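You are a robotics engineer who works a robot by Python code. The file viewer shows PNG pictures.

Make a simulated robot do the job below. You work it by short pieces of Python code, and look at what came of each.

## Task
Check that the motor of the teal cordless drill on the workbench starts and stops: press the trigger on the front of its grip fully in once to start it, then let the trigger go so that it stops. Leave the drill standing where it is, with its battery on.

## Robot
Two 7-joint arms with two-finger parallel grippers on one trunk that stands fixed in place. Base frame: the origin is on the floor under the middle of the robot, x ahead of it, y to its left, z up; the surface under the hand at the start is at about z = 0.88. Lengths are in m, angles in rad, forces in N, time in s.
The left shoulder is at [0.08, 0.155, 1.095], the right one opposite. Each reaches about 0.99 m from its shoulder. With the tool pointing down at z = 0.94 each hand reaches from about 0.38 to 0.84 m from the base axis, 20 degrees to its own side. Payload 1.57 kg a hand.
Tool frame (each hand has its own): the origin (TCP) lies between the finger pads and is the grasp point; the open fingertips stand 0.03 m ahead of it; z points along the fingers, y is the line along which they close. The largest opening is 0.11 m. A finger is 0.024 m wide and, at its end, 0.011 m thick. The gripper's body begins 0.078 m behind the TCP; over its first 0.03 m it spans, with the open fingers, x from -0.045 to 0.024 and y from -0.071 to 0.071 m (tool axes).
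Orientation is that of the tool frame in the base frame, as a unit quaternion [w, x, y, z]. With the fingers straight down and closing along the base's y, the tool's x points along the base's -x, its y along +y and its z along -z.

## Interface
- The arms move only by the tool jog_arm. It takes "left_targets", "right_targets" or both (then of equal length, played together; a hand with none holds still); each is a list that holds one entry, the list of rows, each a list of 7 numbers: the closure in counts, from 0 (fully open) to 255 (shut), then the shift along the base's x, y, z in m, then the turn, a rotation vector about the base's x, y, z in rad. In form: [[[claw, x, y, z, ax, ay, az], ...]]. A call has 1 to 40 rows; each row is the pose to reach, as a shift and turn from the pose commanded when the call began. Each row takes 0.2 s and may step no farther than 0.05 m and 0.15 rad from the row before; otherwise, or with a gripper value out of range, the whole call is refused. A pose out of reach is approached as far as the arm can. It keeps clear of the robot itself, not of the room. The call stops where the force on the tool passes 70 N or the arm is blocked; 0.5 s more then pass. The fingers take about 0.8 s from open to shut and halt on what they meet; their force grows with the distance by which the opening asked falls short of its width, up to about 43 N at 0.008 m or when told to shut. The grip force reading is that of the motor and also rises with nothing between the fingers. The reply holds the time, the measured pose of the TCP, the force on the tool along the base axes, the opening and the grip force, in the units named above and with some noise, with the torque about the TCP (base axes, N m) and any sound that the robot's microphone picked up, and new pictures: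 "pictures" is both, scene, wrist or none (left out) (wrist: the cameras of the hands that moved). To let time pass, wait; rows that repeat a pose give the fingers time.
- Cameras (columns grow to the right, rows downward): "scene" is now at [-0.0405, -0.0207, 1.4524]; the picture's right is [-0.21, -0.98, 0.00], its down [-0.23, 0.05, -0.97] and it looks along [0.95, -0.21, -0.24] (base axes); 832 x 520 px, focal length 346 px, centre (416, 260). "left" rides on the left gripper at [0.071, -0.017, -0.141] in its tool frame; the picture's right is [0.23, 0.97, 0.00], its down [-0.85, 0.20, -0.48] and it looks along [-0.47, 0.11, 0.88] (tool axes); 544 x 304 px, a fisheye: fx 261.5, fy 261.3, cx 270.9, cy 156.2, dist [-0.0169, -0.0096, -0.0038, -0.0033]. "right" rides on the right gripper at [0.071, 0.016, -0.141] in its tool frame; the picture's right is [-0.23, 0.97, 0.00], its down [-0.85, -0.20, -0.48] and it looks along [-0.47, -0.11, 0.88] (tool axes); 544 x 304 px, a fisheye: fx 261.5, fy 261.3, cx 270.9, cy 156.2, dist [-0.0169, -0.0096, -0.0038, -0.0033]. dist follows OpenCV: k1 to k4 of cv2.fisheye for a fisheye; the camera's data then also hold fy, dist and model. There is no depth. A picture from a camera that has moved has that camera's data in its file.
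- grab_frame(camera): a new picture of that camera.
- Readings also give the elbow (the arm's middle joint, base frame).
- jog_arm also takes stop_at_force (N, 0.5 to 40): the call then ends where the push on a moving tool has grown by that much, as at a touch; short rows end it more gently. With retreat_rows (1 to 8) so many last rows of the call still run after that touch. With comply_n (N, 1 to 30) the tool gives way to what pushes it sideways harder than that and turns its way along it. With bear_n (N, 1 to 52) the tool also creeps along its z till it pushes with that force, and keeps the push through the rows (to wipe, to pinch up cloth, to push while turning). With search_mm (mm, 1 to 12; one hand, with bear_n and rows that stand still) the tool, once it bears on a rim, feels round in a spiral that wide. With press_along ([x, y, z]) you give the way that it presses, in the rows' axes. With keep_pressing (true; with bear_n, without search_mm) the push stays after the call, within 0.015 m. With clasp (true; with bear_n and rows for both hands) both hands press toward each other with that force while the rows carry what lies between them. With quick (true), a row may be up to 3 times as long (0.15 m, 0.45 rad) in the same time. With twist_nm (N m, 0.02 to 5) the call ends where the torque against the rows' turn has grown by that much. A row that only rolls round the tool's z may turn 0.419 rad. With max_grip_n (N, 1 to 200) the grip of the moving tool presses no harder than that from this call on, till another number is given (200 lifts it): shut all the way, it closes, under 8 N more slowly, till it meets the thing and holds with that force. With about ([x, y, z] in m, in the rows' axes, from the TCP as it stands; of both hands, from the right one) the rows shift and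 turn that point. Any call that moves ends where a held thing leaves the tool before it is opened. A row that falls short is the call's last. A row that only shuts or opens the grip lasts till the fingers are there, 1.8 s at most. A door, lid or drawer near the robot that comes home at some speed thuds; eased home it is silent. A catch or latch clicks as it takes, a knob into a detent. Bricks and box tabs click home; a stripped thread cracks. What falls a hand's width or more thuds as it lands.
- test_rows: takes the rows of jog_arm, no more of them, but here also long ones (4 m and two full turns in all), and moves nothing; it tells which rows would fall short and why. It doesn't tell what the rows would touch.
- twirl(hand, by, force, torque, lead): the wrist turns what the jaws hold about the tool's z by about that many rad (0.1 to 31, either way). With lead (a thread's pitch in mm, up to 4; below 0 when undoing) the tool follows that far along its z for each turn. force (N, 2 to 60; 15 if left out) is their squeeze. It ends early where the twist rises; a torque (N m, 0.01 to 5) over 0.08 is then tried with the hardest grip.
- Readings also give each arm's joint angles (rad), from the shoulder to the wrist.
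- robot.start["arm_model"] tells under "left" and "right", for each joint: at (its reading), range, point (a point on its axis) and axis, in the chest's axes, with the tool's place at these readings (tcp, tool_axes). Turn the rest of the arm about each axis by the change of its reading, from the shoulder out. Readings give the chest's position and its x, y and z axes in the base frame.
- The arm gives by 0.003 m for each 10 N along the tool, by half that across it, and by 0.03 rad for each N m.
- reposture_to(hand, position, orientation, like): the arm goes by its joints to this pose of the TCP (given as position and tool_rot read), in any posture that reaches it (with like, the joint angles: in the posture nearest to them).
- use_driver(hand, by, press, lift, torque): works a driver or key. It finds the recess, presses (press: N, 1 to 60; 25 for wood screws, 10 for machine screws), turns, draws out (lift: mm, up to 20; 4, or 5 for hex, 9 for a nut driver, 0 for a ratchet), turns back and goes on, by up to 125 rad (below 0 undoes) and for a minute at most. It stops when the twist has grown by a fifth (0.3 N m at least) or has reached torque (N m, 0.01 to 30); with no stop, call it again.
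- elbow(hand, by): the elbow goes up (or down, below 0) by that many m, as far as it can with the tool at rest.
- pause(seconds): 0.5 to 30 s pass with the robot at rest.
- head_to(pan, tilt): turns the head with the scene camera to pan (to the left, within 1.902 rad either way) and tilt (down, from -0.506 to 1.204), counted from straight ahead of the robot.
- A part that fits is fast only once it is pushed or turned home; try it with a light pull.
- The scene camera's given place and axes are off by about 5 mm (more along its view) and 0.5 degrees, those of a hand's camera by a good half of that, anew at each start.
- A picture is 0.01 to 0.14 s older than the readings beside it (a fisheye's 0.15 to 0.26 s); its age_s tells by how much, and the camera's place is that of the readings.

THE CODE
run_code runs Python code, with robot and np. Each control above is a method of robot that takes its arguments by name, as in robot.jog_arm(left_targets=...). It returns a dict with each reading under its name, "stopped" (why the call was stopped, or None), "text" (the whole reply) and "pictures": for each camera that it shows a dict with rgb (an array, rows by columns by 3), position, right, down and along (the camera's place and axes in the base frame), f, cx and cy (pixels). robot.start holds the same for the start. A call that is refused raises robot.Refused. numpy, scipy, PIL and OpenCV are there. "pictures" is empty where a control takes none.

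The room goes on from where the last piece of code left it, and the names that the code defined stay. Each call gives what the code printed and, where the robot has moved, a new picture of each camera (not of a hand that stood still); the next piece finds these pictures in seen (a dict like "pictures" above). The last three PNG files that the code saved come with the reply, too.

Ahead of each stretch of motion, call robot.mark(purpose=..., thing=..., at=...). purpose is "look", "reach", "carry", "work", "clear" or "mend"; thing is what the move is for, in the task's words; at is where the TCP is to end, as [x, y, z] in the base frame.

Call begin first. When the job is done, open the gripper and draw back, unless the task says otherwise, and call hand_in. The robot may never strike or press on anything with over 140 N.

Request:
begin()

```text
The code runs in /workdir/runs/start0.
time: 0.0
left_position: [0.6077, 0.1786, 1.1179]
left_tool_rot: [0.0, -0.001, 1.0, 0.0]
left_force: [0.0, -0.6, 0.1]
left_moment: [0.03, 0.02, 0.0]
left_gripper_width: 0.11
left_finger_force: 0.0
left_joint angles: [-0.105, 0.386, -0.096, 1.531, -0.131, 1.23, 0.059]
left_elbow: [0.261, 0.1952, 1.4441]
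right_position: [0.6012, -0.2646, 1.1475]
right_tool_rot: [0.0, 0.0, 1.0, 0.0]
right_force: [0.2, 0.3, 0.1]
right_moment: [0.03, 0.0, -0.03]
right_gripper_width: 0.1099
right_finger_force: 0.2
right_joint angles: [0.098, 0.354, -0.023, 1.454, -0.155, 1.316, -0.082]
right_elbow: [0.2514, -0.2272, 1.4399]
chest position: [0.0832, 0.0001, 1.0941]
chest axes: [[1.0, 0.0, -0.0033], [0.0, 1.0, 0.0002], [0.0033, -0.0002, 1.0]]
head pan, tilt: [-0.213, 0.237]
at 0 s; pictures: scene, right, left
```

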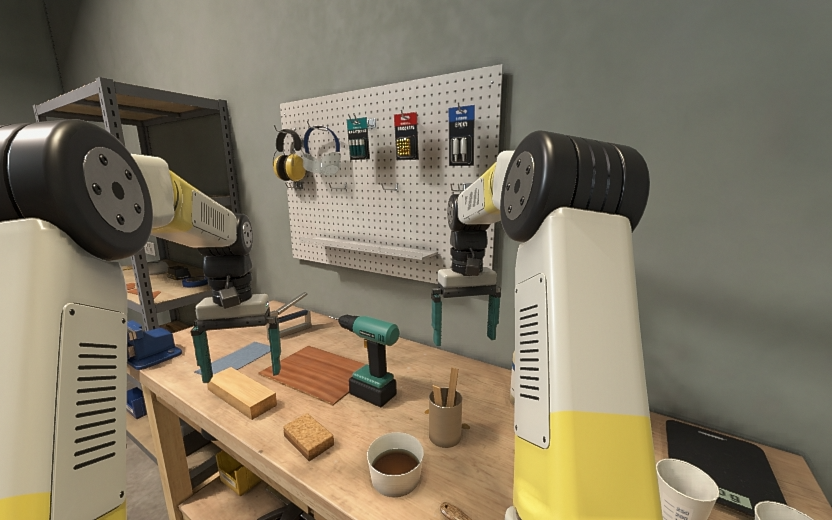

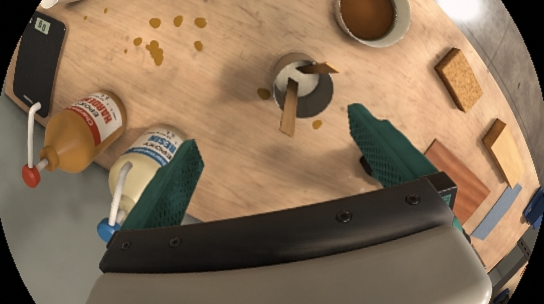

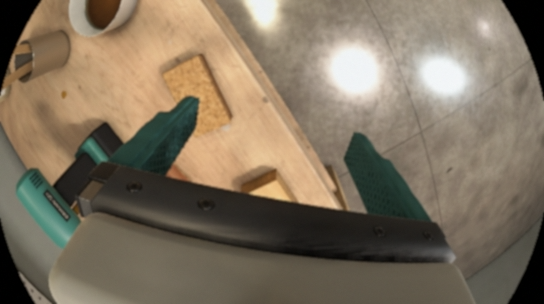

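```python
from PIL import Image
import cv2
print(robot.start.keys())
for k,v in robot.start['pictures'].items():
    print(k,{a:b for a,b in v.items() if a!='rgb'})
print(robot.start['arm_model'])
sc=robot.start['pictures']['scene']
def crop(p,box,s,name):
    im=Image.fromarray(p['rgb']).crop(box)
    im=im.resize((im.width*s,im.height*s),Image.BICUBIC); im.save(name)
crop(sc,(310,295,430,420),8,'a.png')
crop(robot.start['pictures']['left'],(0,100,200,304),5,'b.png')
```

```text
dict_keys(['stopped', 'text', 'time', 'left_position', 'left_tool_rot', 'left_force', 'left_moment', 'left_gripper_width', 'left_finger_force', 'left_joint angles', 'left_elbow', 'right_position', 'right_tool_rot', 'right_force', 'right_moment', 'right_gripper_width', 'right_finger_force', 'right_joint angles', 'right_elbow', 'chest position', 'chest axes', 'head pan, tilt', 'pictures', 'arm_model'])
scene {'position': array([-0.0405, -0.0207,  1.4524]), 'right': array([-2.114e-01, -9.774e-01,  5.000e-04]), 'down': array([-0.233 ,  0.0499, -0.9712]), 'along': array([ 0.9492, -0.2054, -0.2383]), 'f': 346.2, 'cx': 416.0, 'cy': 260.0, 'age_s': 0.129}
right {'position': array([ 0.5283, -0.2465,  1.2888]), 'right': array([ 2.288e-01,  9.734e-01, -7.000e-04]), 'down': array([ 0.8553, -0.2007,  0.4776]), 'along': array([ 0.4648, -0.1099, -0.8786]), 'f': 261.5, 'cx': 270.9, 'cy': 156.2, 'fy': 261.3, 'dist': array([-0.0169, -0.0096, -0.0038, -0.0033]), 'model': 'fisheye', 'age_s': 0.202}
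left {'position': array([0.5371, 0.1628, 1.2587]), 'right': array([-2.261e-01,  9.741e-01,  1.000e-04]), 'down': array([0.8552, 0.1985, 0.4789]), 'along': array([ 0.4665,  0.1084, -0.8779]), 'f': 261.5, 'cx': 270.9, 'cy': 156.2, 'fy': 261.3, 'dist': array([-0.0169, -0.0096, -0.0038, -0.0033]), 'model': 'fisheye', 'age_s': 0.166}
{'left': {'at': [-0.1042, 0.38554, -0.09547, 1.53065, -0.13177, 1.22993, 0.05969], 'range': [[-2.25147, 2.25147], [-1.46608, 2.05949], [-2.56563, 2.56563], [0.03491, 2.56563], [-2.86234, 2.86234], [-2.00713, 2.00713], [-3.00197, 3.00197]], 'point': [[-0.0031, 0.1313, -0.1477], [-0.0036, 0.1552, 0.0004], [0.04, 0.1681, 0.1089], [0.1776, 0.1957, 0.3479], [0.2954, 0.1937, 0.3474], [0.5183, 0.1804, 0.2696], [0.5187, 0.1804, 0.1996]], 'axis': [[-0.0033, 0.1595, 0.9872], [0.1045, 0.9818, -0.1583], [-0.3709, -0.1092, -0.9222], [0.0161, 0.9922, -0.124], [-0.9427, 0.0564, 0.3288], [0.0598, 0.9982, 0.0001], [-0.0057, 0.0003, 1.0]], 'slides': [False, False, False, False, False, False, False], 'tcp': [0.5197, 0.1803, 0.0266], 'tool_axes': [[-1.0, 0.0001, -0.0057], [0.0001, 1.0, -0.0003], [0.0057, -0.0003, -1.0]]}, 'right': {'at': [0.09791, 0.35413, -0.02356, 1.45316, -0.15568, 1.3158, -0.08221], 'range': [[-2.25147, 2.25147], [-1.46608, 2.05949], [-2.56563, 2.56563], [0.03491, 2.56563], [-2.86234, 2.86234], [-2.00713, 2.00713], [-3.00197, 3.00197]], 'point': [[-0.0031, -0.1309, -0.1477], [-0.0036, -0.1548, 0.0004], [0.0366, -0.1763, 0.1089], [0.1664, -0.2287, 0.3482], [0.2828, -0.2443, 0.3576], [0.5112, -0.2631, 0.2992], [0.5116, -0.2631, 0.2292]], 'axis': [[0.0033, 0.1591, -0.9872], [0.0973, 0.9825, 0.1587], [0.342, -0.1827, 0.9218], [0.1192, 0.9814, 0.1503], [0.9658, -0.0795, -0.2467], [0.0821, 0.9966, 0.0001], [0.0058, -0.0004, -1.0]], 'slides': [False, False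, False, False, False, False, False], 'tcp': [0.5126, -0.2632, 0.0563], 'tool_axes': [[-1.0, 0.0, -0.0058], [0.0, 1.0, -0.0004], [0.0058, -0.0004, -1.0]]}}
at 0 s; pictures: a.png, b.png
```

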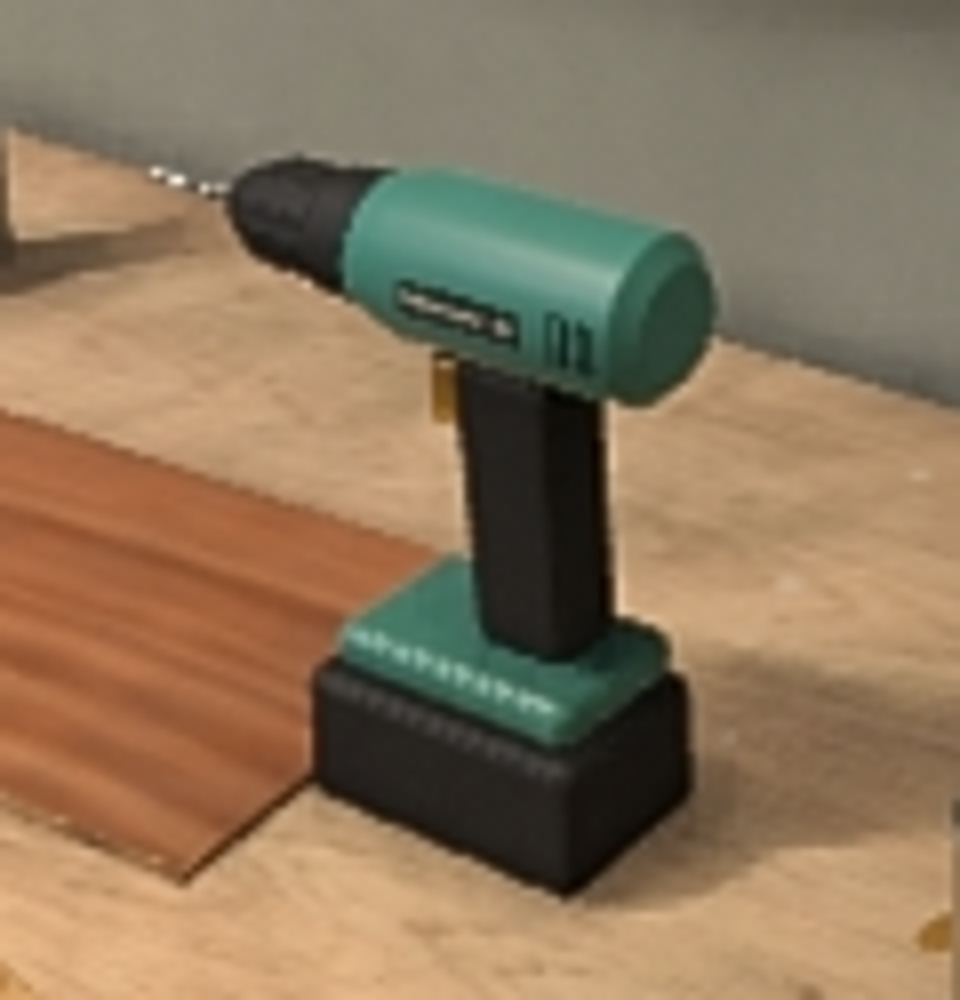

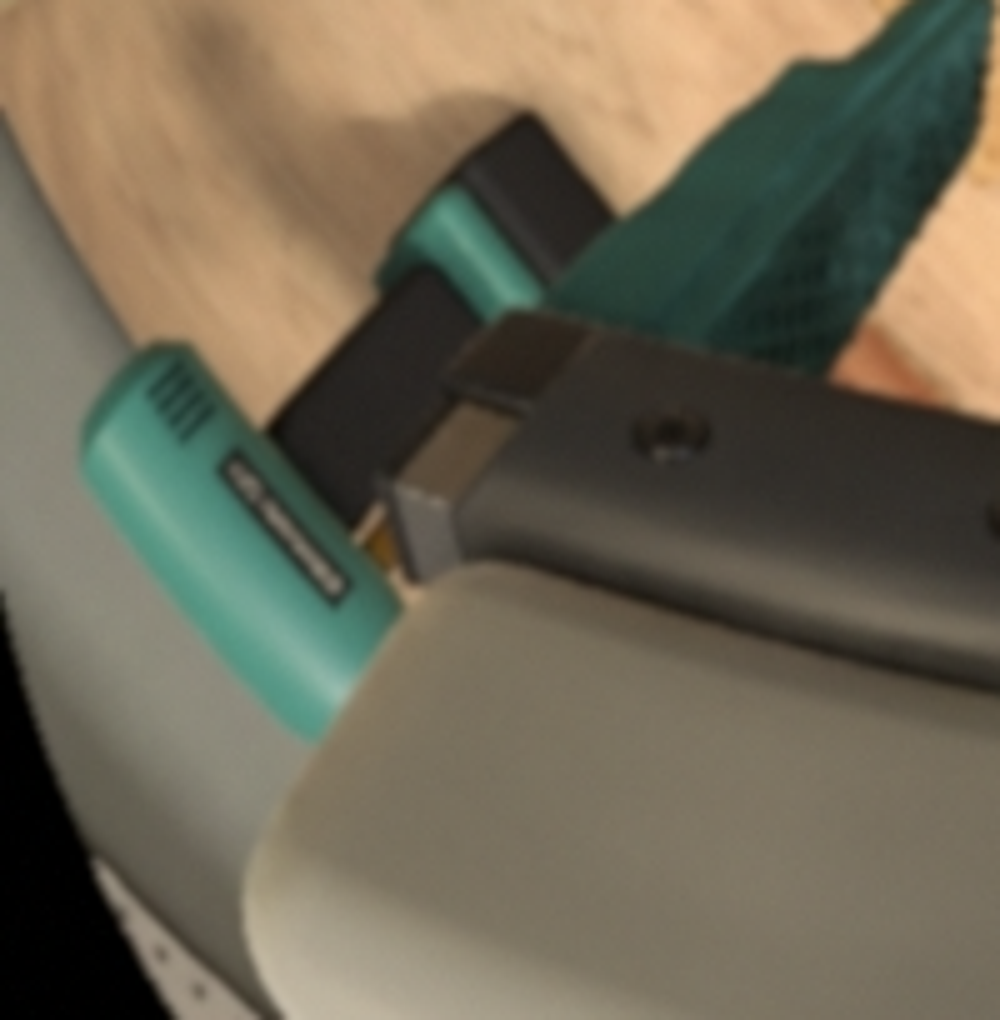

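```python
def ray(p,u,v):
    if p.get('model')=='fisheye':
        K=np.array([[p['f'],0,p['cx']],[0,p['fy'],p['cy']],[0,0,1]])
        xd=(u-p['cx'])/p['f']; yd=(v-p['cy'])/p['fy']
        td=np.hypot(xd,yd); t=td; k=p['dist']
        for _ in range(30):
            t=td/(1+k[0]*t**2+k[1]*t**4+k[2]*t**6+k[3]*t**8)
        d=np.array([np.sin(t)*xd/td,np.sin(t)*yd/td,np.cos(t)])
    else:
        d=np.array([(u-p['cx'])/p['f'],(v-p['cy'])/p['f'],1.])
    w=d[0]*p['right']+d[1]*p['down']+d[2]*p['along']
    return np.array(p['position']),w/np.linalg.norm(w)
def proj(p,X):
    X=np.atleast_2d(X)-p['position']
    x=X@p['right'];y=X@p['down'];z=X@p['along']
    if p.get('model')=='fisheye':
        r=np.hypot(x,y);t=np.arctan2(r,z);k=p['dist']
        td=t*(1+k[0]*t**2+k[1]*t**4+k[2]*t**6+k[3]*t**8)
        return np.c_[p['cx']+p['f']*td*x/r,p['cy']+p['fy']*td*y/r]
    return np.c_[p['cx']+p['f']*x/z,p['cy']+p['f']*y/z]
def onz(p,u,v,z):
    o,d=ray(p,u,v); return o+d*(z-o[2])/d[2]
def tri(*rs):
    A=np.zeros((3,3));b=np.zeros(3)
    for o,d in rs:
        M=np.eye(3)-np.outer(d,d);A+=M;b+=M@o
    X=np.linalg.solve(A,b)
    return X,[np.linalg.norm(np.cross(X-o,d)) for o,d in rs]
L0=robot.start['pictures']['left'];R0=robot.start['pictures']['right']
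S=lambda x,y:(310+x/8-.5,295+y/8-.5)
Lc=lambda x,y:(x/5-.5,100+y/5-.5)
np.set_printoptions(precision=4,suppress=True)
for n,pt in dict(front_near=(316,785),back_near=(567,897),back_far=(692,785)).items():
    print(n,onz(sc,*S(*pt),0.88))
print('corner',tri(ray(sc,*S(567,897)),ray(L0,*Lc(527,113))))
print('label back top',tri(ray(sc,*S(520,318)),ray(L0,*Lc(218,468))))
print('label front top',tri(ray(sc,*S(398,282)),ray(L0,*Lc(335,607))))
print('trig',tri(ray(sc,*S(443,385)),ray(L0,*Lc(380,548))))
print('cup', onz(sc,395,462,0.93), onz(sc,445,437,0.88))
fr=[robot.grab_frame(camera='scene') for i in range(8)]
print(fr[0].keys())
```

```text
front_near [ 0.8042 -0.018   0.88  ]
back_near [ 0.728  -0.0944  0.88  ]
back_far [ 0.7774 -0.1424  0.88  ]
corner (array([ 0.7377, -0.0971,  0.8757]), [np.float64(0.002989452979732552), np.float64(0.002989452979732431)])
label back top (array([ 0.7527, -0.0881,  1.0727]), [np.float64(0.003238005855852966), np.float64(0.003238005855852832)])
label front top (array([ 0.7874, -0.0527,  1.0728]), [np.float64(0.0037533175335918594), np.float64(0.003753317533592178)])
trig (array([ 0.805 , -0.0676,  1.0293]), [np.float64(0.006415105334441948), np.float64(0.0064151053344418865)])
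cup [ 0.4956 -0.0966  0.93  ] [ 0.5923 -0.2246  0.88  ]
dict_keys(['stopped', 'text', 'taken', 'pictures'])
at 0 s; pictures: none, as the robot has not moved
```

```python
def avg(cam,n=8):
    fr=[robot.grab_frame(camera=cam)['pictures'][cam] for i in range(n)]
    p=dict(fr[-1]); p['rgb']=np.mean([f['rgb'].astype(float) for f in fr],0).round().astype(np.uint8)
    return p
sc=avg('scene'); L0=avg('left'); R0=avg('right')
def crop(p,box,s,name,g=1.0,pts=None,lines=None):
    a=(255*(p['rgb']/255.)**g).astype(np.uint8)
    im=Image.fromarray(a).crop(box)
    im=np.array(im.resize((im.width*s,im.height*s),Image.BICUBIC))
    f=lambda q:(int(round((q[0]+.5-box[0])*s)),int(round((q[1]+.5-box[1])*s)))
    if lines:
        for a_,b_,c in lines:
            q=proj(p,np.linspace(a_,b_,8))
            for i in range(7): cv2.line(im,f(q[i]),f(q[i+1]),c,1,cv2.LINE_AA)
    if pts is not None:
        for q in proj(p,pts): cv2.circle(im,f(q),3,(255,0,0),-1)
    Image.fromarray(im).save(name)
crop(sc,(340,325,410,410),12,'a.png',0.6)
crop(R0,(330,90,470,230),7,'b.png',0.6)
crop(sc,(130,280,530,520),3,'c.png')
```

```text
at 0 s; pictures: a.png, b.png, c.png
```

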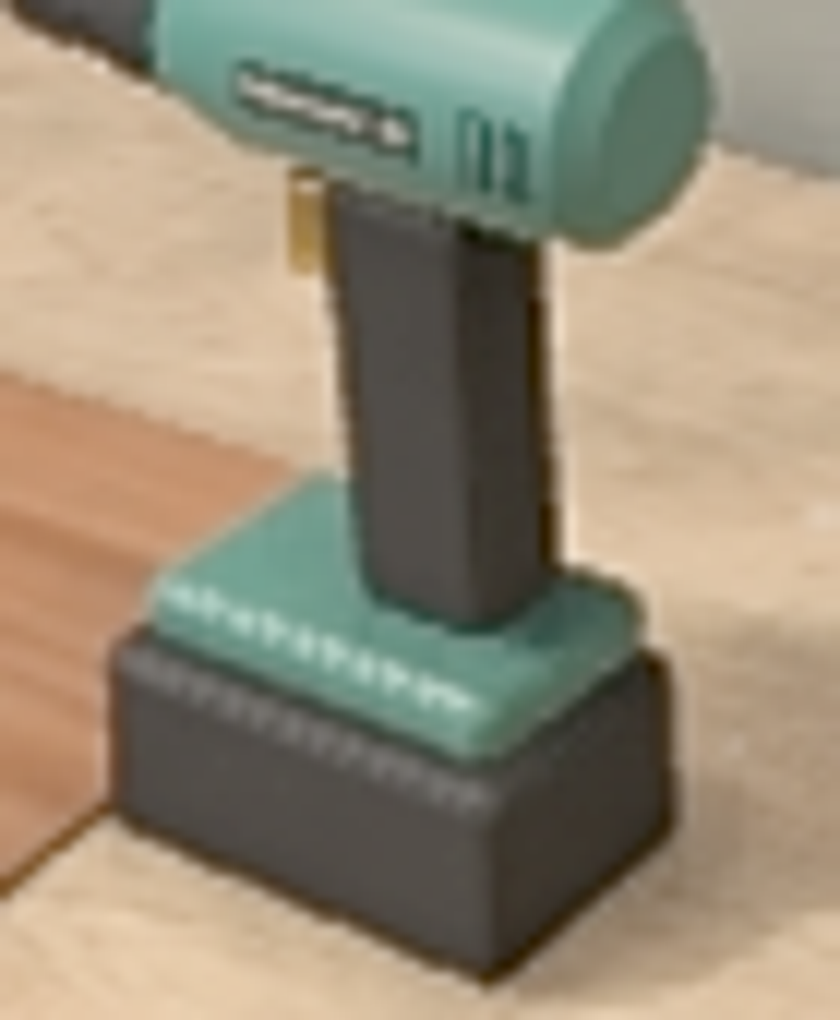

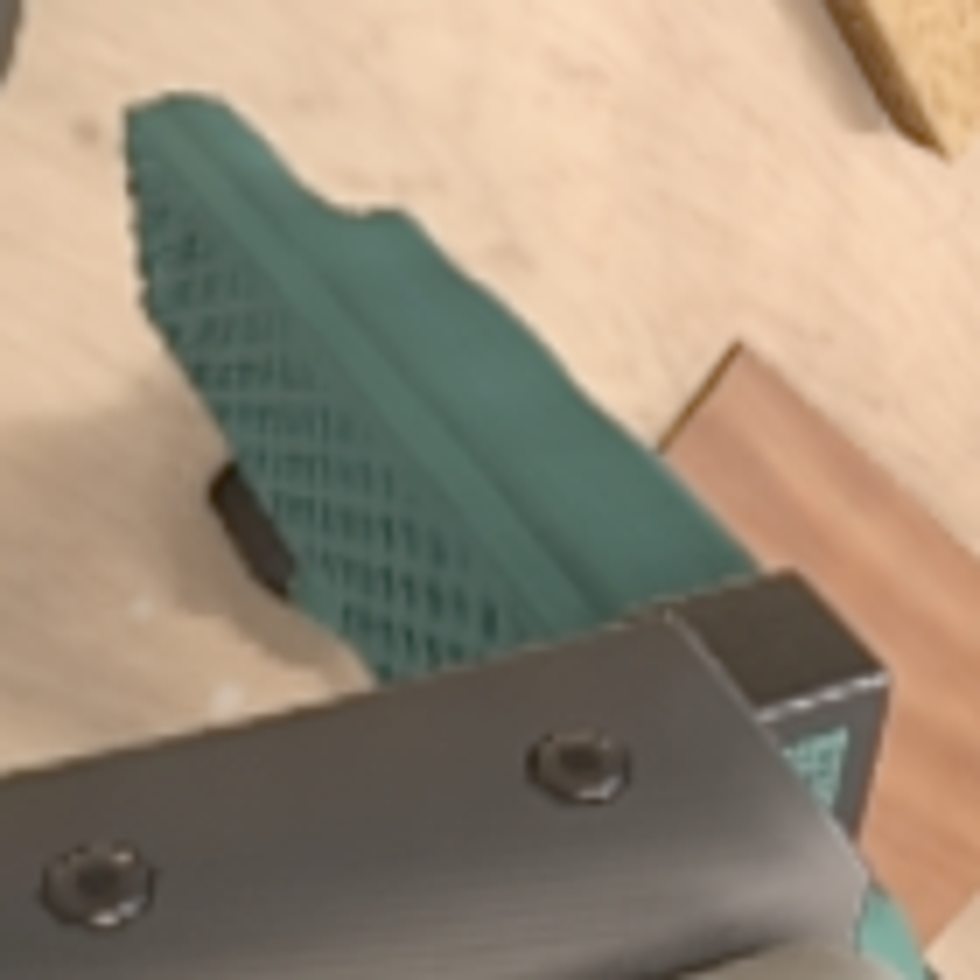

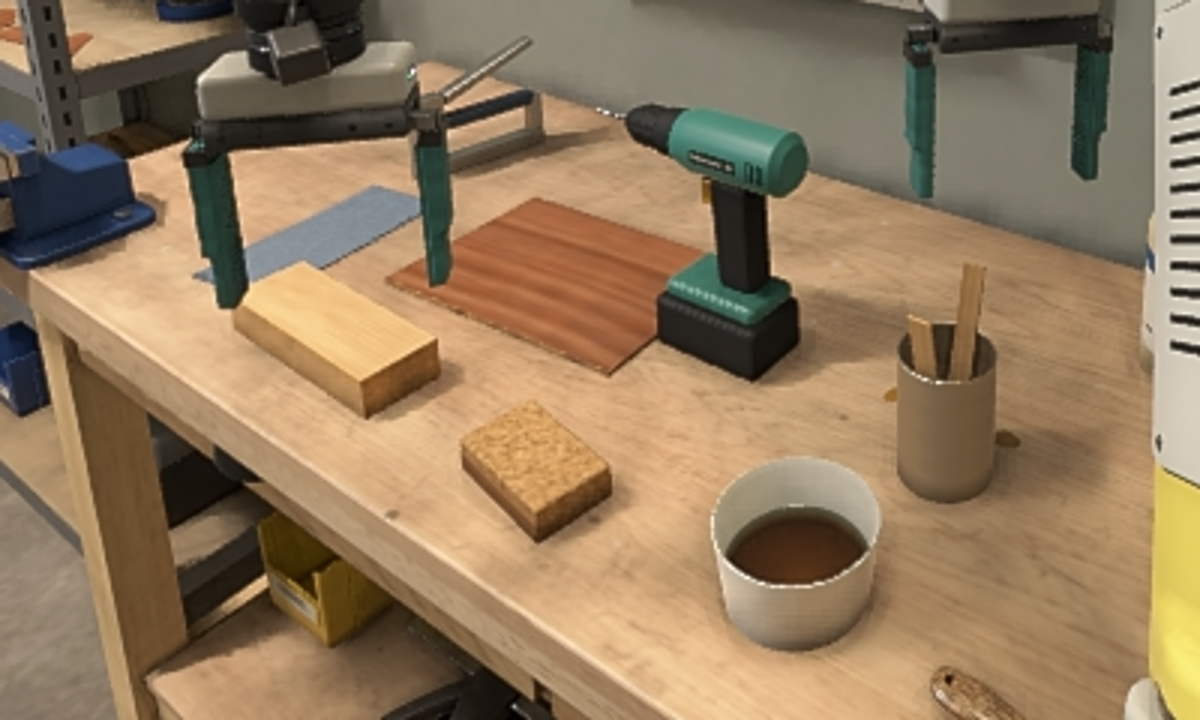

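```python
A=lambda x,y:(340+x/12-.5,325+y/12-.5)
B=lambda x,y:(330+x/7-.5,90+y/7-.5)
C=lambda x,y:(130+x/3-.5,280+y/3-.5)
print('veneer corner',tri(ray(sc,*C(610,374)),ray(R0,*B(740,342))))
print('batt back far',tri(ray(sc,*A(678,822)),ray(R0,*B(210,490))))
zt=0.877
P=[onz(sc,*A(*q),zt) for q in [(110,818),(487,987),(680,822)]]
print(P)
fw=(P[0]-P[1]); ln=np.linalg.norm(fw); fw/=ln
w=P[1]-P[2]; print('len',ln,'wid',np.linalg.norm(w),np.degrees(np.arctan2(fw[1],fw[0])),np.degrees(np.arctan2(w[1],w[0]))-90)
ctr=(P[0]+P[2])/2; lf=np.array([-fw[1],fw[0],0]); up=np.array([0,0,1.])
def onplane(p,uv,off):
    o,d=ray(p,*uv); X=o+d*(((ctr+off*lf)-o)@lf)/(d@lf); 
    return np.array([(X-ctr)@fw,off,X[2]]),X
for n,q,off in [('trig top front',(290,180),0.008),('trig bot front',(292,272),0.008),('grip front top',(330,200),0.014),('grip back top',(455,235),0.015),('grip front bot',(365,590),0.014),('grip back bot',(470,630),0.015),('grip back far top',(548,245),-0.014),('grip back far bot',(558,585),-0.014),('rear cap centre',(655,115),0)]:
    print(n,*onplane(sc,A(*q),off))
print('bit',*onplane(sc,S(155,172),0),*onplane(sc,S(230,193),0))
for n,q in dict(cork=(538,540),cork2=(612,492),wood=(365,417),wood2=(440,375),wood3=(235,328)).items(): print(n,onz(sc,*C(*q),zt))
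from scipy.spatial.transform import Rotation as Rot
def q2R(q): return Rot.from_quat([q[1],q[2],q[3],q[0]])
def R2q(r): q=r.as_quat(); return [q[3],q[0],q[1],q[2]]
def toolR(yaw,pitch,camup):
    z=np.array([np.cos(yaw)*np.cos(pitch),np.sin(yaw)*np.cos(pitch),-np.sin(pitch)])
    y=np.array([-np.sin(yaw),np.cos(yaw),0])*(-1 if camup else 1)
    return Rot.from_matrix(np.c_[np.cross(y,z),y,z])
p0=np.array(robot.start['left_position']);r0=q2R(robot.start['left_tool_rot'])
for camup in (0,1):
  for pit in (0,0.2):
    r=toolR(np.radians(-45),pit,camup)
    rows=[]
    for t in ([0.70,0.0,1.04],[0.78,-0.08,1.03]):
        rows.append([0,*(np.array(t)-p0),*(r*r0.inv()).as_rotvec()])
    print(camup,pit,robot.test_rows(left_targets=[rows])['text'])
```

```text
veneer corner (array([0.7776, 0.028 , 0.8757]), [np.float64(0.005818357358499583), np.float64(0.005818357358499419)])
batt back far (array([ 0.7896, -0.1405,  0.874 ]), [np.float64(0.00455544513256959), np.float64(0.004555445132569733)])
[array([ 0.8086, -0.0171,  0.877 ]), array([ 0.7317, -0.094 ,  0.877 ]), array([ 0.7799, -0.1433,  0.877 ])]
len 0.10879247557553448 wid 0.06890168302893507 45.00489416716204 44.403949859614585
trig top front [0.0169 0.008  1.0341] [ 0.8006 -0.0626  1.0341]
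trig bot front [0.0173 0.008  1.0119] [ 0.8009 -0.0623  1.0119]
grip front top [0.0002 0.014  1.0365] [ 0.7845 -0.0701  1.0365]
grip back top [-0.035   0.015   1.0386] [ 0.7589 -0.0943  1.0386]
grip front bot [-0.0058  0.014   0.9447] [ 0.7803 -0.0744  0.9447]
grip back bot [-0.036   0.015   0.9458] [ 0.7582 -0.095   0.9458]
grip back far top [-0.0368 -0.014   1.0241] [ 0.7782 -0.1161  1.0241]
grip back far bot [-0.0374 -0.014   0.9419] [ 0.7777 -0.1165  0.9419]
rear cap centre [-0.0766  0.      1.0708] [ 0.7401 -0.1343  1.0708]
bit [0.1513 0.     1.0663] [0.9012 0.0268 1.0663] [0.1146 0.     1.067 ] [0.8753 0.0009 1.067 ]
cork [0.5942 0.0701 0.877 ]
cork2 [0.6288 0.0205 0.877 ]
wood [0.7539 0.2175 0.877 ]
wood2 [0.7972 0.1672 0.877 ]
wood3 [0.9085 0.3637 0.877 ]
0 0 every row is in reach
0 0.2 every row is in reach
1 0 every row is in reach
1 0.2 every row is in reach
at 0 s; pictures: scene
```

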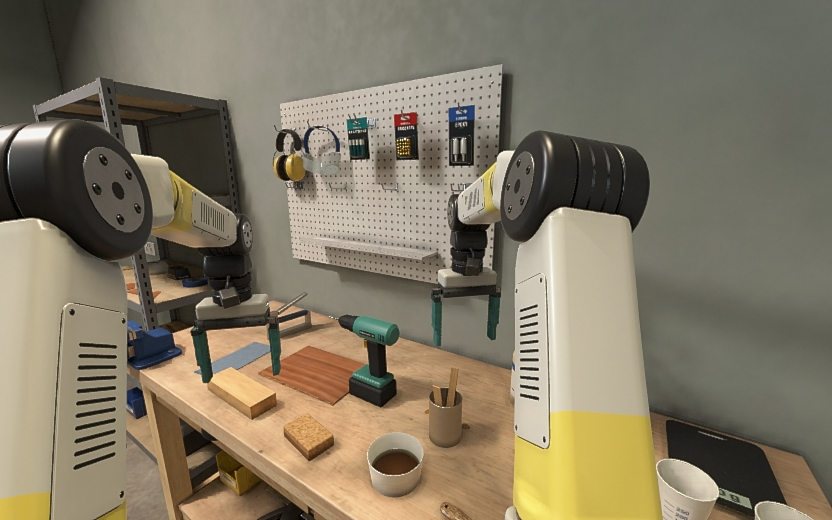

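```python
pit=0.2
Rg=toolR(np.radians(-45),pit,0); zg=Rg.as_matrix()[:,2]
G=ctr+(-0.0105)*fw; G[2]=1.019
pre=G-0.095*zg
def path(pa,ra,pb,rb,n,c0,c1):
    rv=(rb*ra.inv()).as_rotvec(); rows=[]
    for i in range(1,n+1):
        t=i/n; s=t*t*(3-2*t)
        rows.append([c0+(c1-c0)*s,*((pb-pa)*s),*(rv*s)])
    return rows
rows=path(p0,r0,pre,Rg,18,0,0)
print(G,pre,robot.test_rows(left_targets=[rows])['text'])
robot.mark(purpose='reach',thing="trigger of the teal cordless drill",at=G.tolist())
r=robot.jog_arm(left_targets=[rows]); print(r['text'])
cmdP,cmdR=pre.copy(),Rg
L1=avg('left'); s1=avg('scene',4)
crop(L1,(120,0,440,240),4,'a.png',0.7)
```

```text
[ 0.7868 -0.0876  1.019 ] [ 0.721  -0.0218  1.0379] every row is in reach
time: 4.5
left_position: [0.7203, -0.0208, 1.0385]
left_tool_rot: [0.585, 0.296, 0.716, -0.239]
left_force: [-0.3, -0.1, -0.2]
left_moment: [0.0, 0.04, 0.02]
left_gripper_width: 0.11
left_finger_force: 0.0
left_joint angles: [0.841, 1.213, 1.262, 2.0, -0.08, -0.304, -1.288]
left_elbow: [0.3555, 0.4256, 1.1795]
right_position: [0.6015, -0.2643, 1.1479]
right_tool_rot: [0.0, 0.0, 1.0, 0.0]
right_force: [0.5, 0.1, -0.1]
right_moment: [-0.03, 0.05, 0.02]
right_gripper_width: 0.1099
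right_finger_force: 0.0
right_joint angles: [0.098, 0.354, -0.023, 1.45, -0.155, 1.318, -0.082]
right_elbow: [0.2514, -0.2272, 1.4399]
left joints allow a turn about the tool's z of: [3.142, -5.934]
chest position: [0.0834, 0.0005, 1.0941]
chest axes: [[1.0, 0.0, -0.0035], [0.0, 1.0, -0.0002], [0.0035, 0.0002, 1.0]]
head pan, tilt: [-0.213, 0.237]
at 4 s; pictures: scene, left, a.png
```

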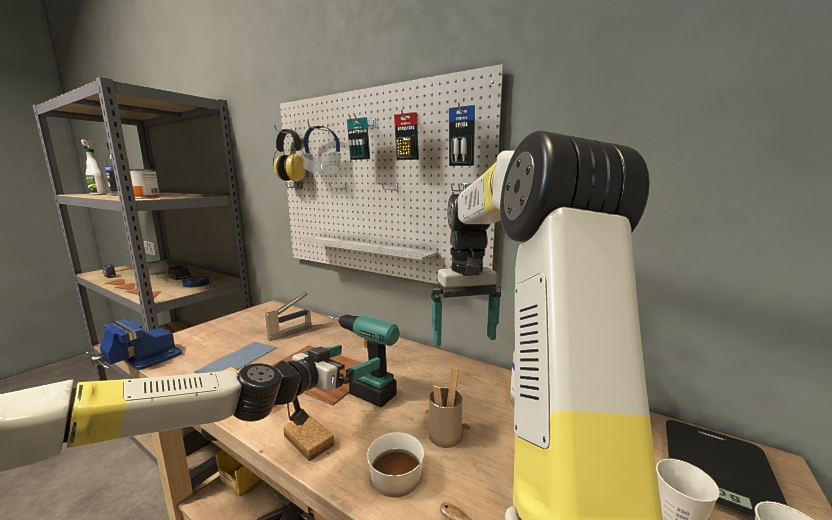

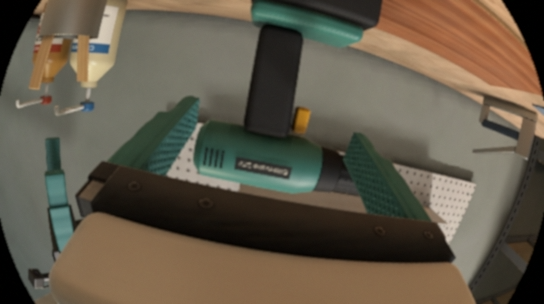

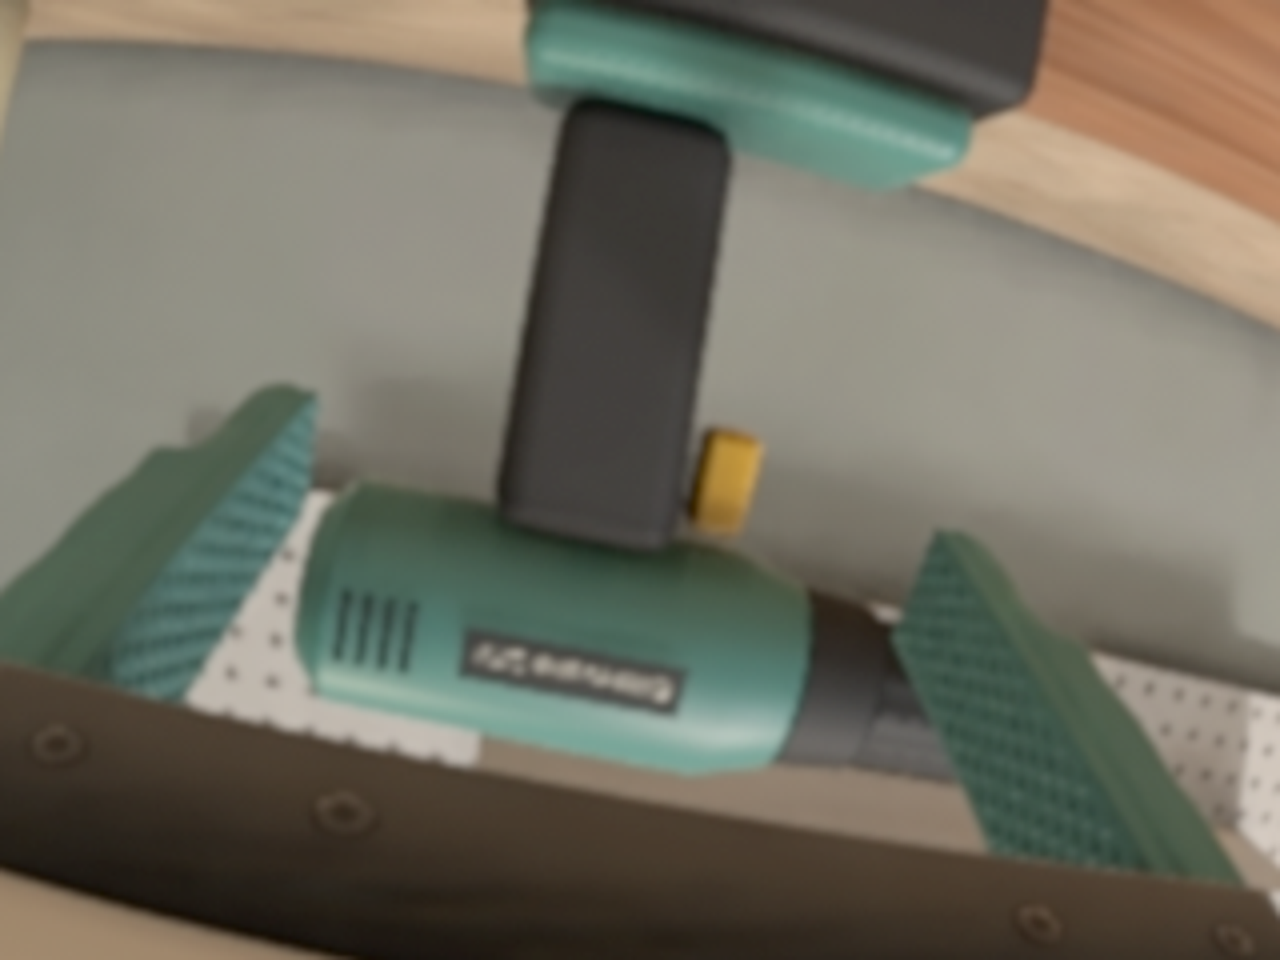

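```python
D=lambda x,y:(120+x/4-.5,y/4-.5)
print({a:b for a,b in L1.items() if a!='rgb'})
print('label a',tri(ray(L1,*D(458,678)),ray(L0,*Lc(218,468))),tri(ray(L1,*D(458,678)),ray(sc,*S(520,318))))
print('label b',tri(ray(L1,*D(678,716)),ray(L0,*Lc(335,607))),tri(ray(L1,*D(678,716)),ray(sc,*S(398,282))))
print('trig bot',tri(ray(L1,*D(763,438)),ray(sc,*A(292,272))))
for n,q,off in [('trig top front',(745,535),0.008),('trig bot front',(763,438),0.008),('trig top back',(692,525),0.008),('trig bot back',(710,428),0.008),('grip front top',(680,520),0.012),('grip back top',(499,495),0.012),('grip front bot',(731,160),0.012),('grip back bot',(563,125),0.012),('housing bottom',(440,490),0.008),('housing bottom f',(720,545),0.008)]:
    print(n,*onplane(L1,D(*q),off))
Pm=np.array(r['left_position']);Rm=q2R(r['left_tool_rot'])
tips=[Pm+Rm.apply([x,y,0.03]) for x in(-.012,.012) for y in (-.055,.055)]
crop(L1,(120,0,440,240),4,'a.png',0.7,pts=np.array(tips))
crop(L1,(235,85,335,155),12,'b.png',0.7)
# fingertip inner corners in the tool frame
for q in [(318,397),(310,480),(938,533),(893,630)]:
    o,d=ray(L1,*D(*q)); o=Rm.inv().apply(o-Pm); d=Rm.inv().apply(d); print(o+d*(0.03-o[2])/d[2])
```

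```text
{'position': array([0.6001, 0.0717, 0.998 ]), 'right': array([ 0.6551,  0.7234, -0.2176]), 'down': array([-0.074 ,  0.3482,  0.9345]), 'along': array([ 0.7518, -0.5962,  0.2817]), 'f': 261.5, 'cx': 270.9, 'cy': 156.2, 'fy': 261.3, 'dist': array([-0.0169, -0.0096, -0.0038, -0.0033]), 'model': 'fisheye', 'age_s': 0.18}
label a (array([ 0.7491, -0.0834,  1.0796]), [np.float64(1.4628147055800252e-05), np.float64(1.4628147055810735e-05)]) (array([ 0.7454, -0.0838,  1.0759]), [np.float64(0.0039405834836891175), np.float64(0.003940583483689082)])
label b (array([ 0.7848, -0.0495,  1.0792]), [np.float64(0.0005970854638719876), np.float64(0.0005970854638720845)]) (array([ 0.7792, -0.0486,  1.075 ]), [np.float64(0.003530883575067104), np.float64(0.0035308835750673413)])
trig bot (array([ 0.8028, -0.06  ,  1.0137]), [np.float64(0.0034172926892212935), np.float64(0.0034172926892214804)])
trig top front [0.0246 0.008  1.0393] [ 0.806  -0.0572  1.0393]
trig bot front [0.0231 0.008  1.016 ] [ 0.8049 -0.0582  1.016 ]
trig top back [0.0117 0.008  1.0396] [ 0.7969 -0.0662  1.0396]
trig bot back [0.0104 0.008  1.0166] [ 0.796  -0.0671  1.0166]
grip front top [0.008  0.012  1.0384] [ 0.7915 -0.066   1.0384]
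grip back top [-0.0334  0.012   1.0412] [ 0.7622 -0.0953  1.0412]
grip front bot [0.0005 0.012  0.9557] [ 0.7862 -0.0713  0.9557]
grip back bot [-0.0372  0.012   0.9565] [ 0.7595 -0.098   0.9565]
housing bottom [-0.047   0.008   1.0435] [ 0.7554 -0.1078  1.0435]
housing bottom f [0.0193 0.008  1.0429] [ 0.8023 -0.0609  1.0429]
[ 0.0123 -0.0566  0.03  ]
[-0.0033 -0.0562  0.03  ]
[0.0125 0.0562 0.03  ]
[-0.0086  0.0548  0.03  ]
at 4 s; pictures: a.png, b.png
```

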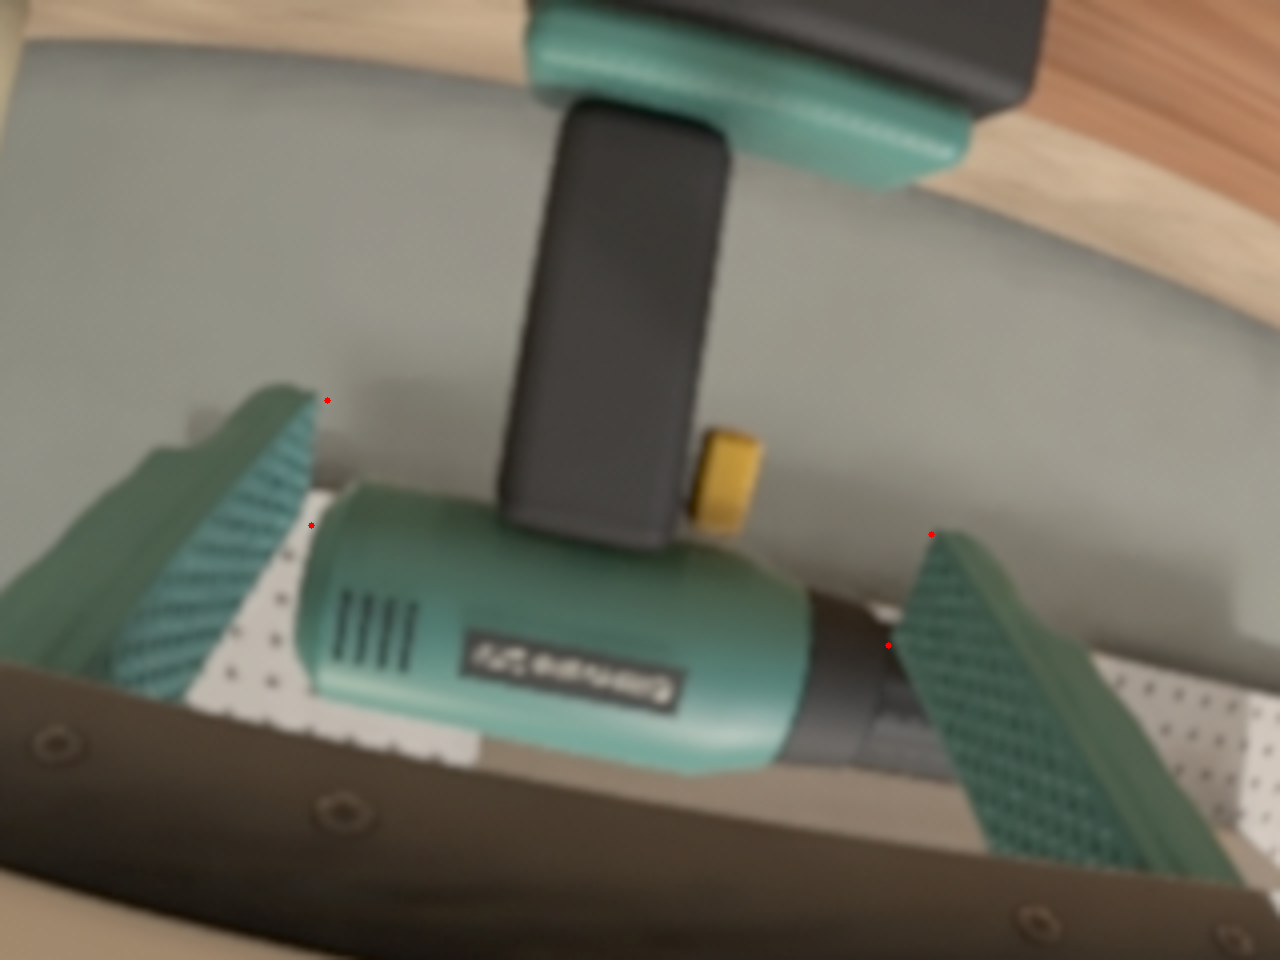

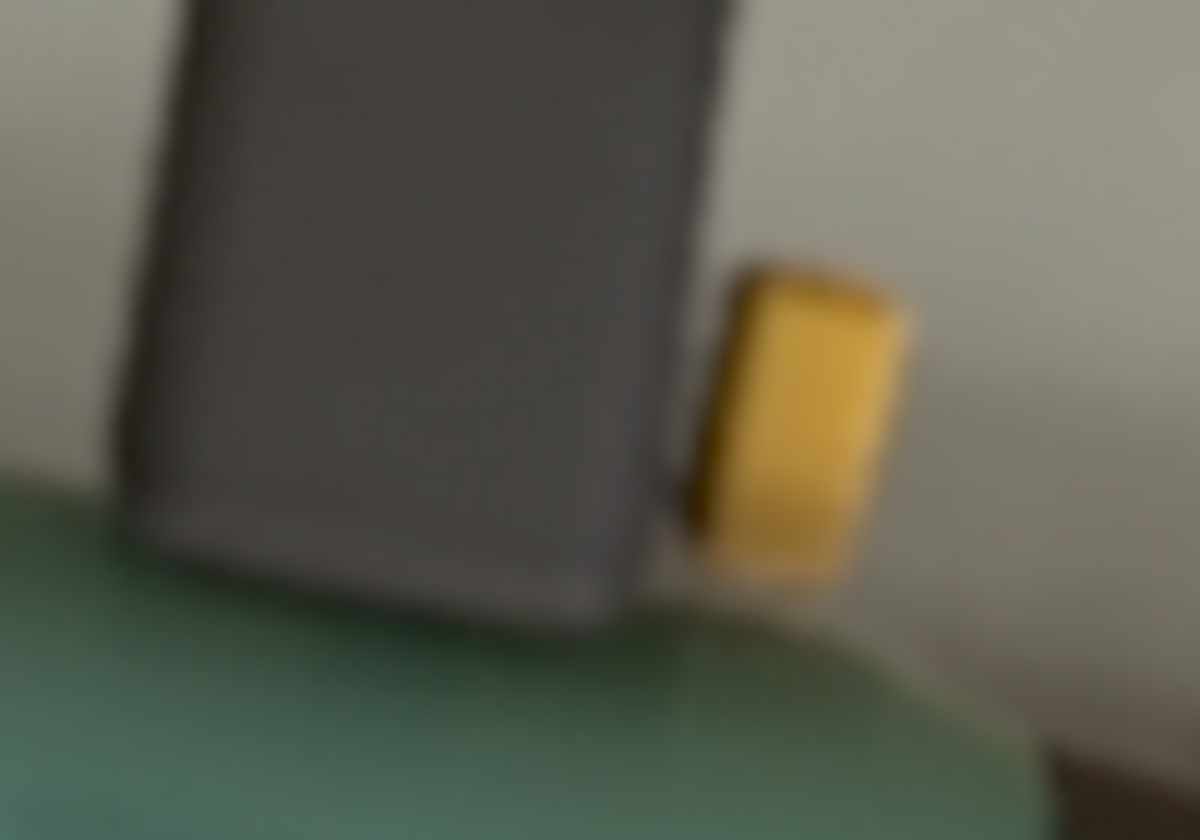

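```python
from scipy.ndimage import map_coordinates as mc
def prof(p,z,off,a0,a1,ch=None):
    a=np.linspace(a0,a1,200); X=np.array([[*(ctr+t*fw+off*lf)[:2],z] for t in a]); q=proj(p,X)
    im=p['rgb'].astype(float); g=im.mean(2) if ch is None else im@np.array(ch)
    return a,mc(g,[q[:,1],q[:,0]],order=3)
def edge(p,z,off,a0,a1,ch=None):
    a,v=prof(p,z,off,a0,a1,ch); m=(v[:15].mean()+v[-15:].mean())/2
    i=np.where(np.diff(np.sign(v-m))!=0)[0]; return a[i].mean()
zs=np.arange(0.965,1.036,0.005)
bk=[edge(L1,z,0.012,-0.043,-0.028) for z in zs]; fr_=[edge(L1,z,0.012,-0.004,0.012) for z in zs[:10]]
print(np.array(bk),np.polyfit(zs-1.022,bk,1)); print(np.array(fr_),np.polyfit(zs[:10]-1.022,fr_,1))
zt_=np.arange(1.019,1.036,0.002)
tf=[edge(L1,z,0.007,0.018,0.031,[1,0,-1]) for z in zt_]; print(np.array(tf),np.polyfit(zt_-1.022,tf,1))
# rectified side view
W=np.array([[ [*(ctr+t*fw+0.012*lf)[:2],z] for t in np.arange(-0.09,0.09,0.0002)] for z in np.arange(1.11,0.92,-0.0002)])
q=proj(L1,W.reshape(-1,3)).reshape(W.shape[0],W.shape[1],2).astype(np.float32)
im=cv2.remap((255*(L1['rgb']/255)**.7).astype(np.uint8),q[...,0],q[...,1],cv2.INTER_CUBIC)
for k in range(0,950,50): cv2.line(im,(0,k),(900,k),(255,255,255),1) if k%100==50 else None
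for k in range(50,900,100): cv2.line(im,(k,0),(k,950),(255,255,255),1)
Image.fromarray(im).save('a.png')
```

```text
[-0.0376 -0.0375 -0.0374 -0.0371 -0.0369 -0.0367 -0.0366 -0.0362 -0.0363
 -0.036  -0.0357 -0.0356 -0.0353 -0.0352 -0.0352] [ 0.0378 -0.0355]
[0.0018 0.0021 0.0025 0.0028 0.0034 0.0038 0.0042 0.0044 0.005  0.0054] [0.0812 0.0064]
[0.0236 0.0237 0.0239 0.0239 0.0239 0.0239 0.0239 0.0239 0.0237] [0.0071 0.0238]
at 4 s; pictures: a.png
```

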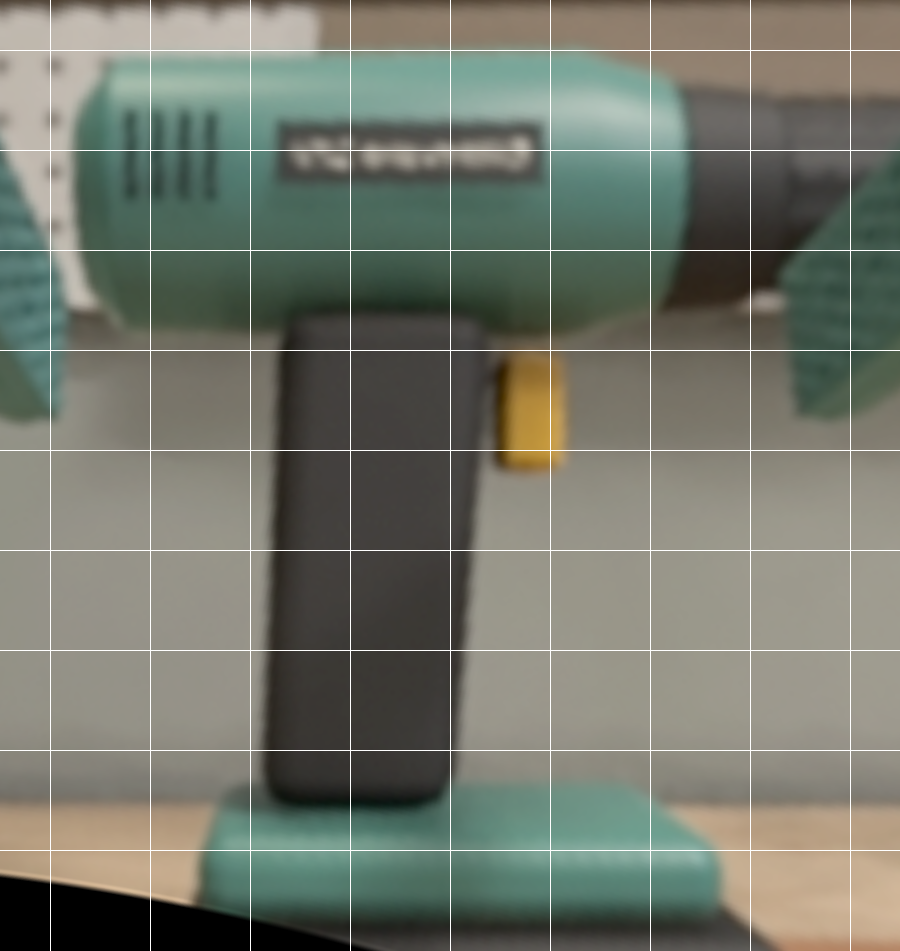

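```python
cnt=lambda w:255*(1-w/0.11)
G=ctr+(-0.0058)*fw; G[2]=1.022
rows=path(cmdP,cmdR,G,Rg,9,0,cnt(0.072))
robot.mark(purpose='reach',thing="trigger of the teal cordless drill",at=G.tolist())
r=robot.jog_arm(left_targets=[rows]); print(r['text'])
cmdP=G.copy()
L2=avg('left'); s2=avg('scene',4)
crop(L2,(150,0,410,220),5,'a.png',0.7)
crop(s2,(310,295,430,420),8,'b.png',0.8)
```

```text
time: 7.2
left_position: [0.7881, -0.083, 1.0237]
left_tool_rot: [0.585, 0.298, 0.714, -0.242]
left_force: [-0.3, 0.3, -0.3]
left_moment: [0.0, -0.01, 0.0]
left_gripper_width: 0.0756
left_finger_force: 0.0
left_joint angles: [0.613, 1.297, 1.203, 1.723, -0.066, -0.251, -1.304]
left_elbow: [0.4136, 0.356, 1.1562]
right_position: [0.6015, -0.2645, 1.1478]
right_tool_rot: [0.0, 0.0, 1.0, 0.0]
right_force: [-0.1, 0.4, 0.1]
right_moment: [-0.05, -0.03, -0.05]
right_gripper_width: 0.1099
right_finger_force: 0.0
right_joint angles: [0.098, 0.354, -0.023, 1.452, -0.155, 1.318, -0.082]
right_elbow: [0.2514, -0.2272, 1.4399]
left joints allow a turn about the tool's z of: [4.887, -5.934]
chest position: [0.0837, 0.0002, 1.0941]
chest axes: [[1.0, 0.0, -0.0037], [0.0, 1.0, 0.0001], [0.0037, -0.0001, 1.0]]
head pan, tilt: [-0.213, 0.237]
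at 7 s; pictures: scene, left, a.png, b.png
```

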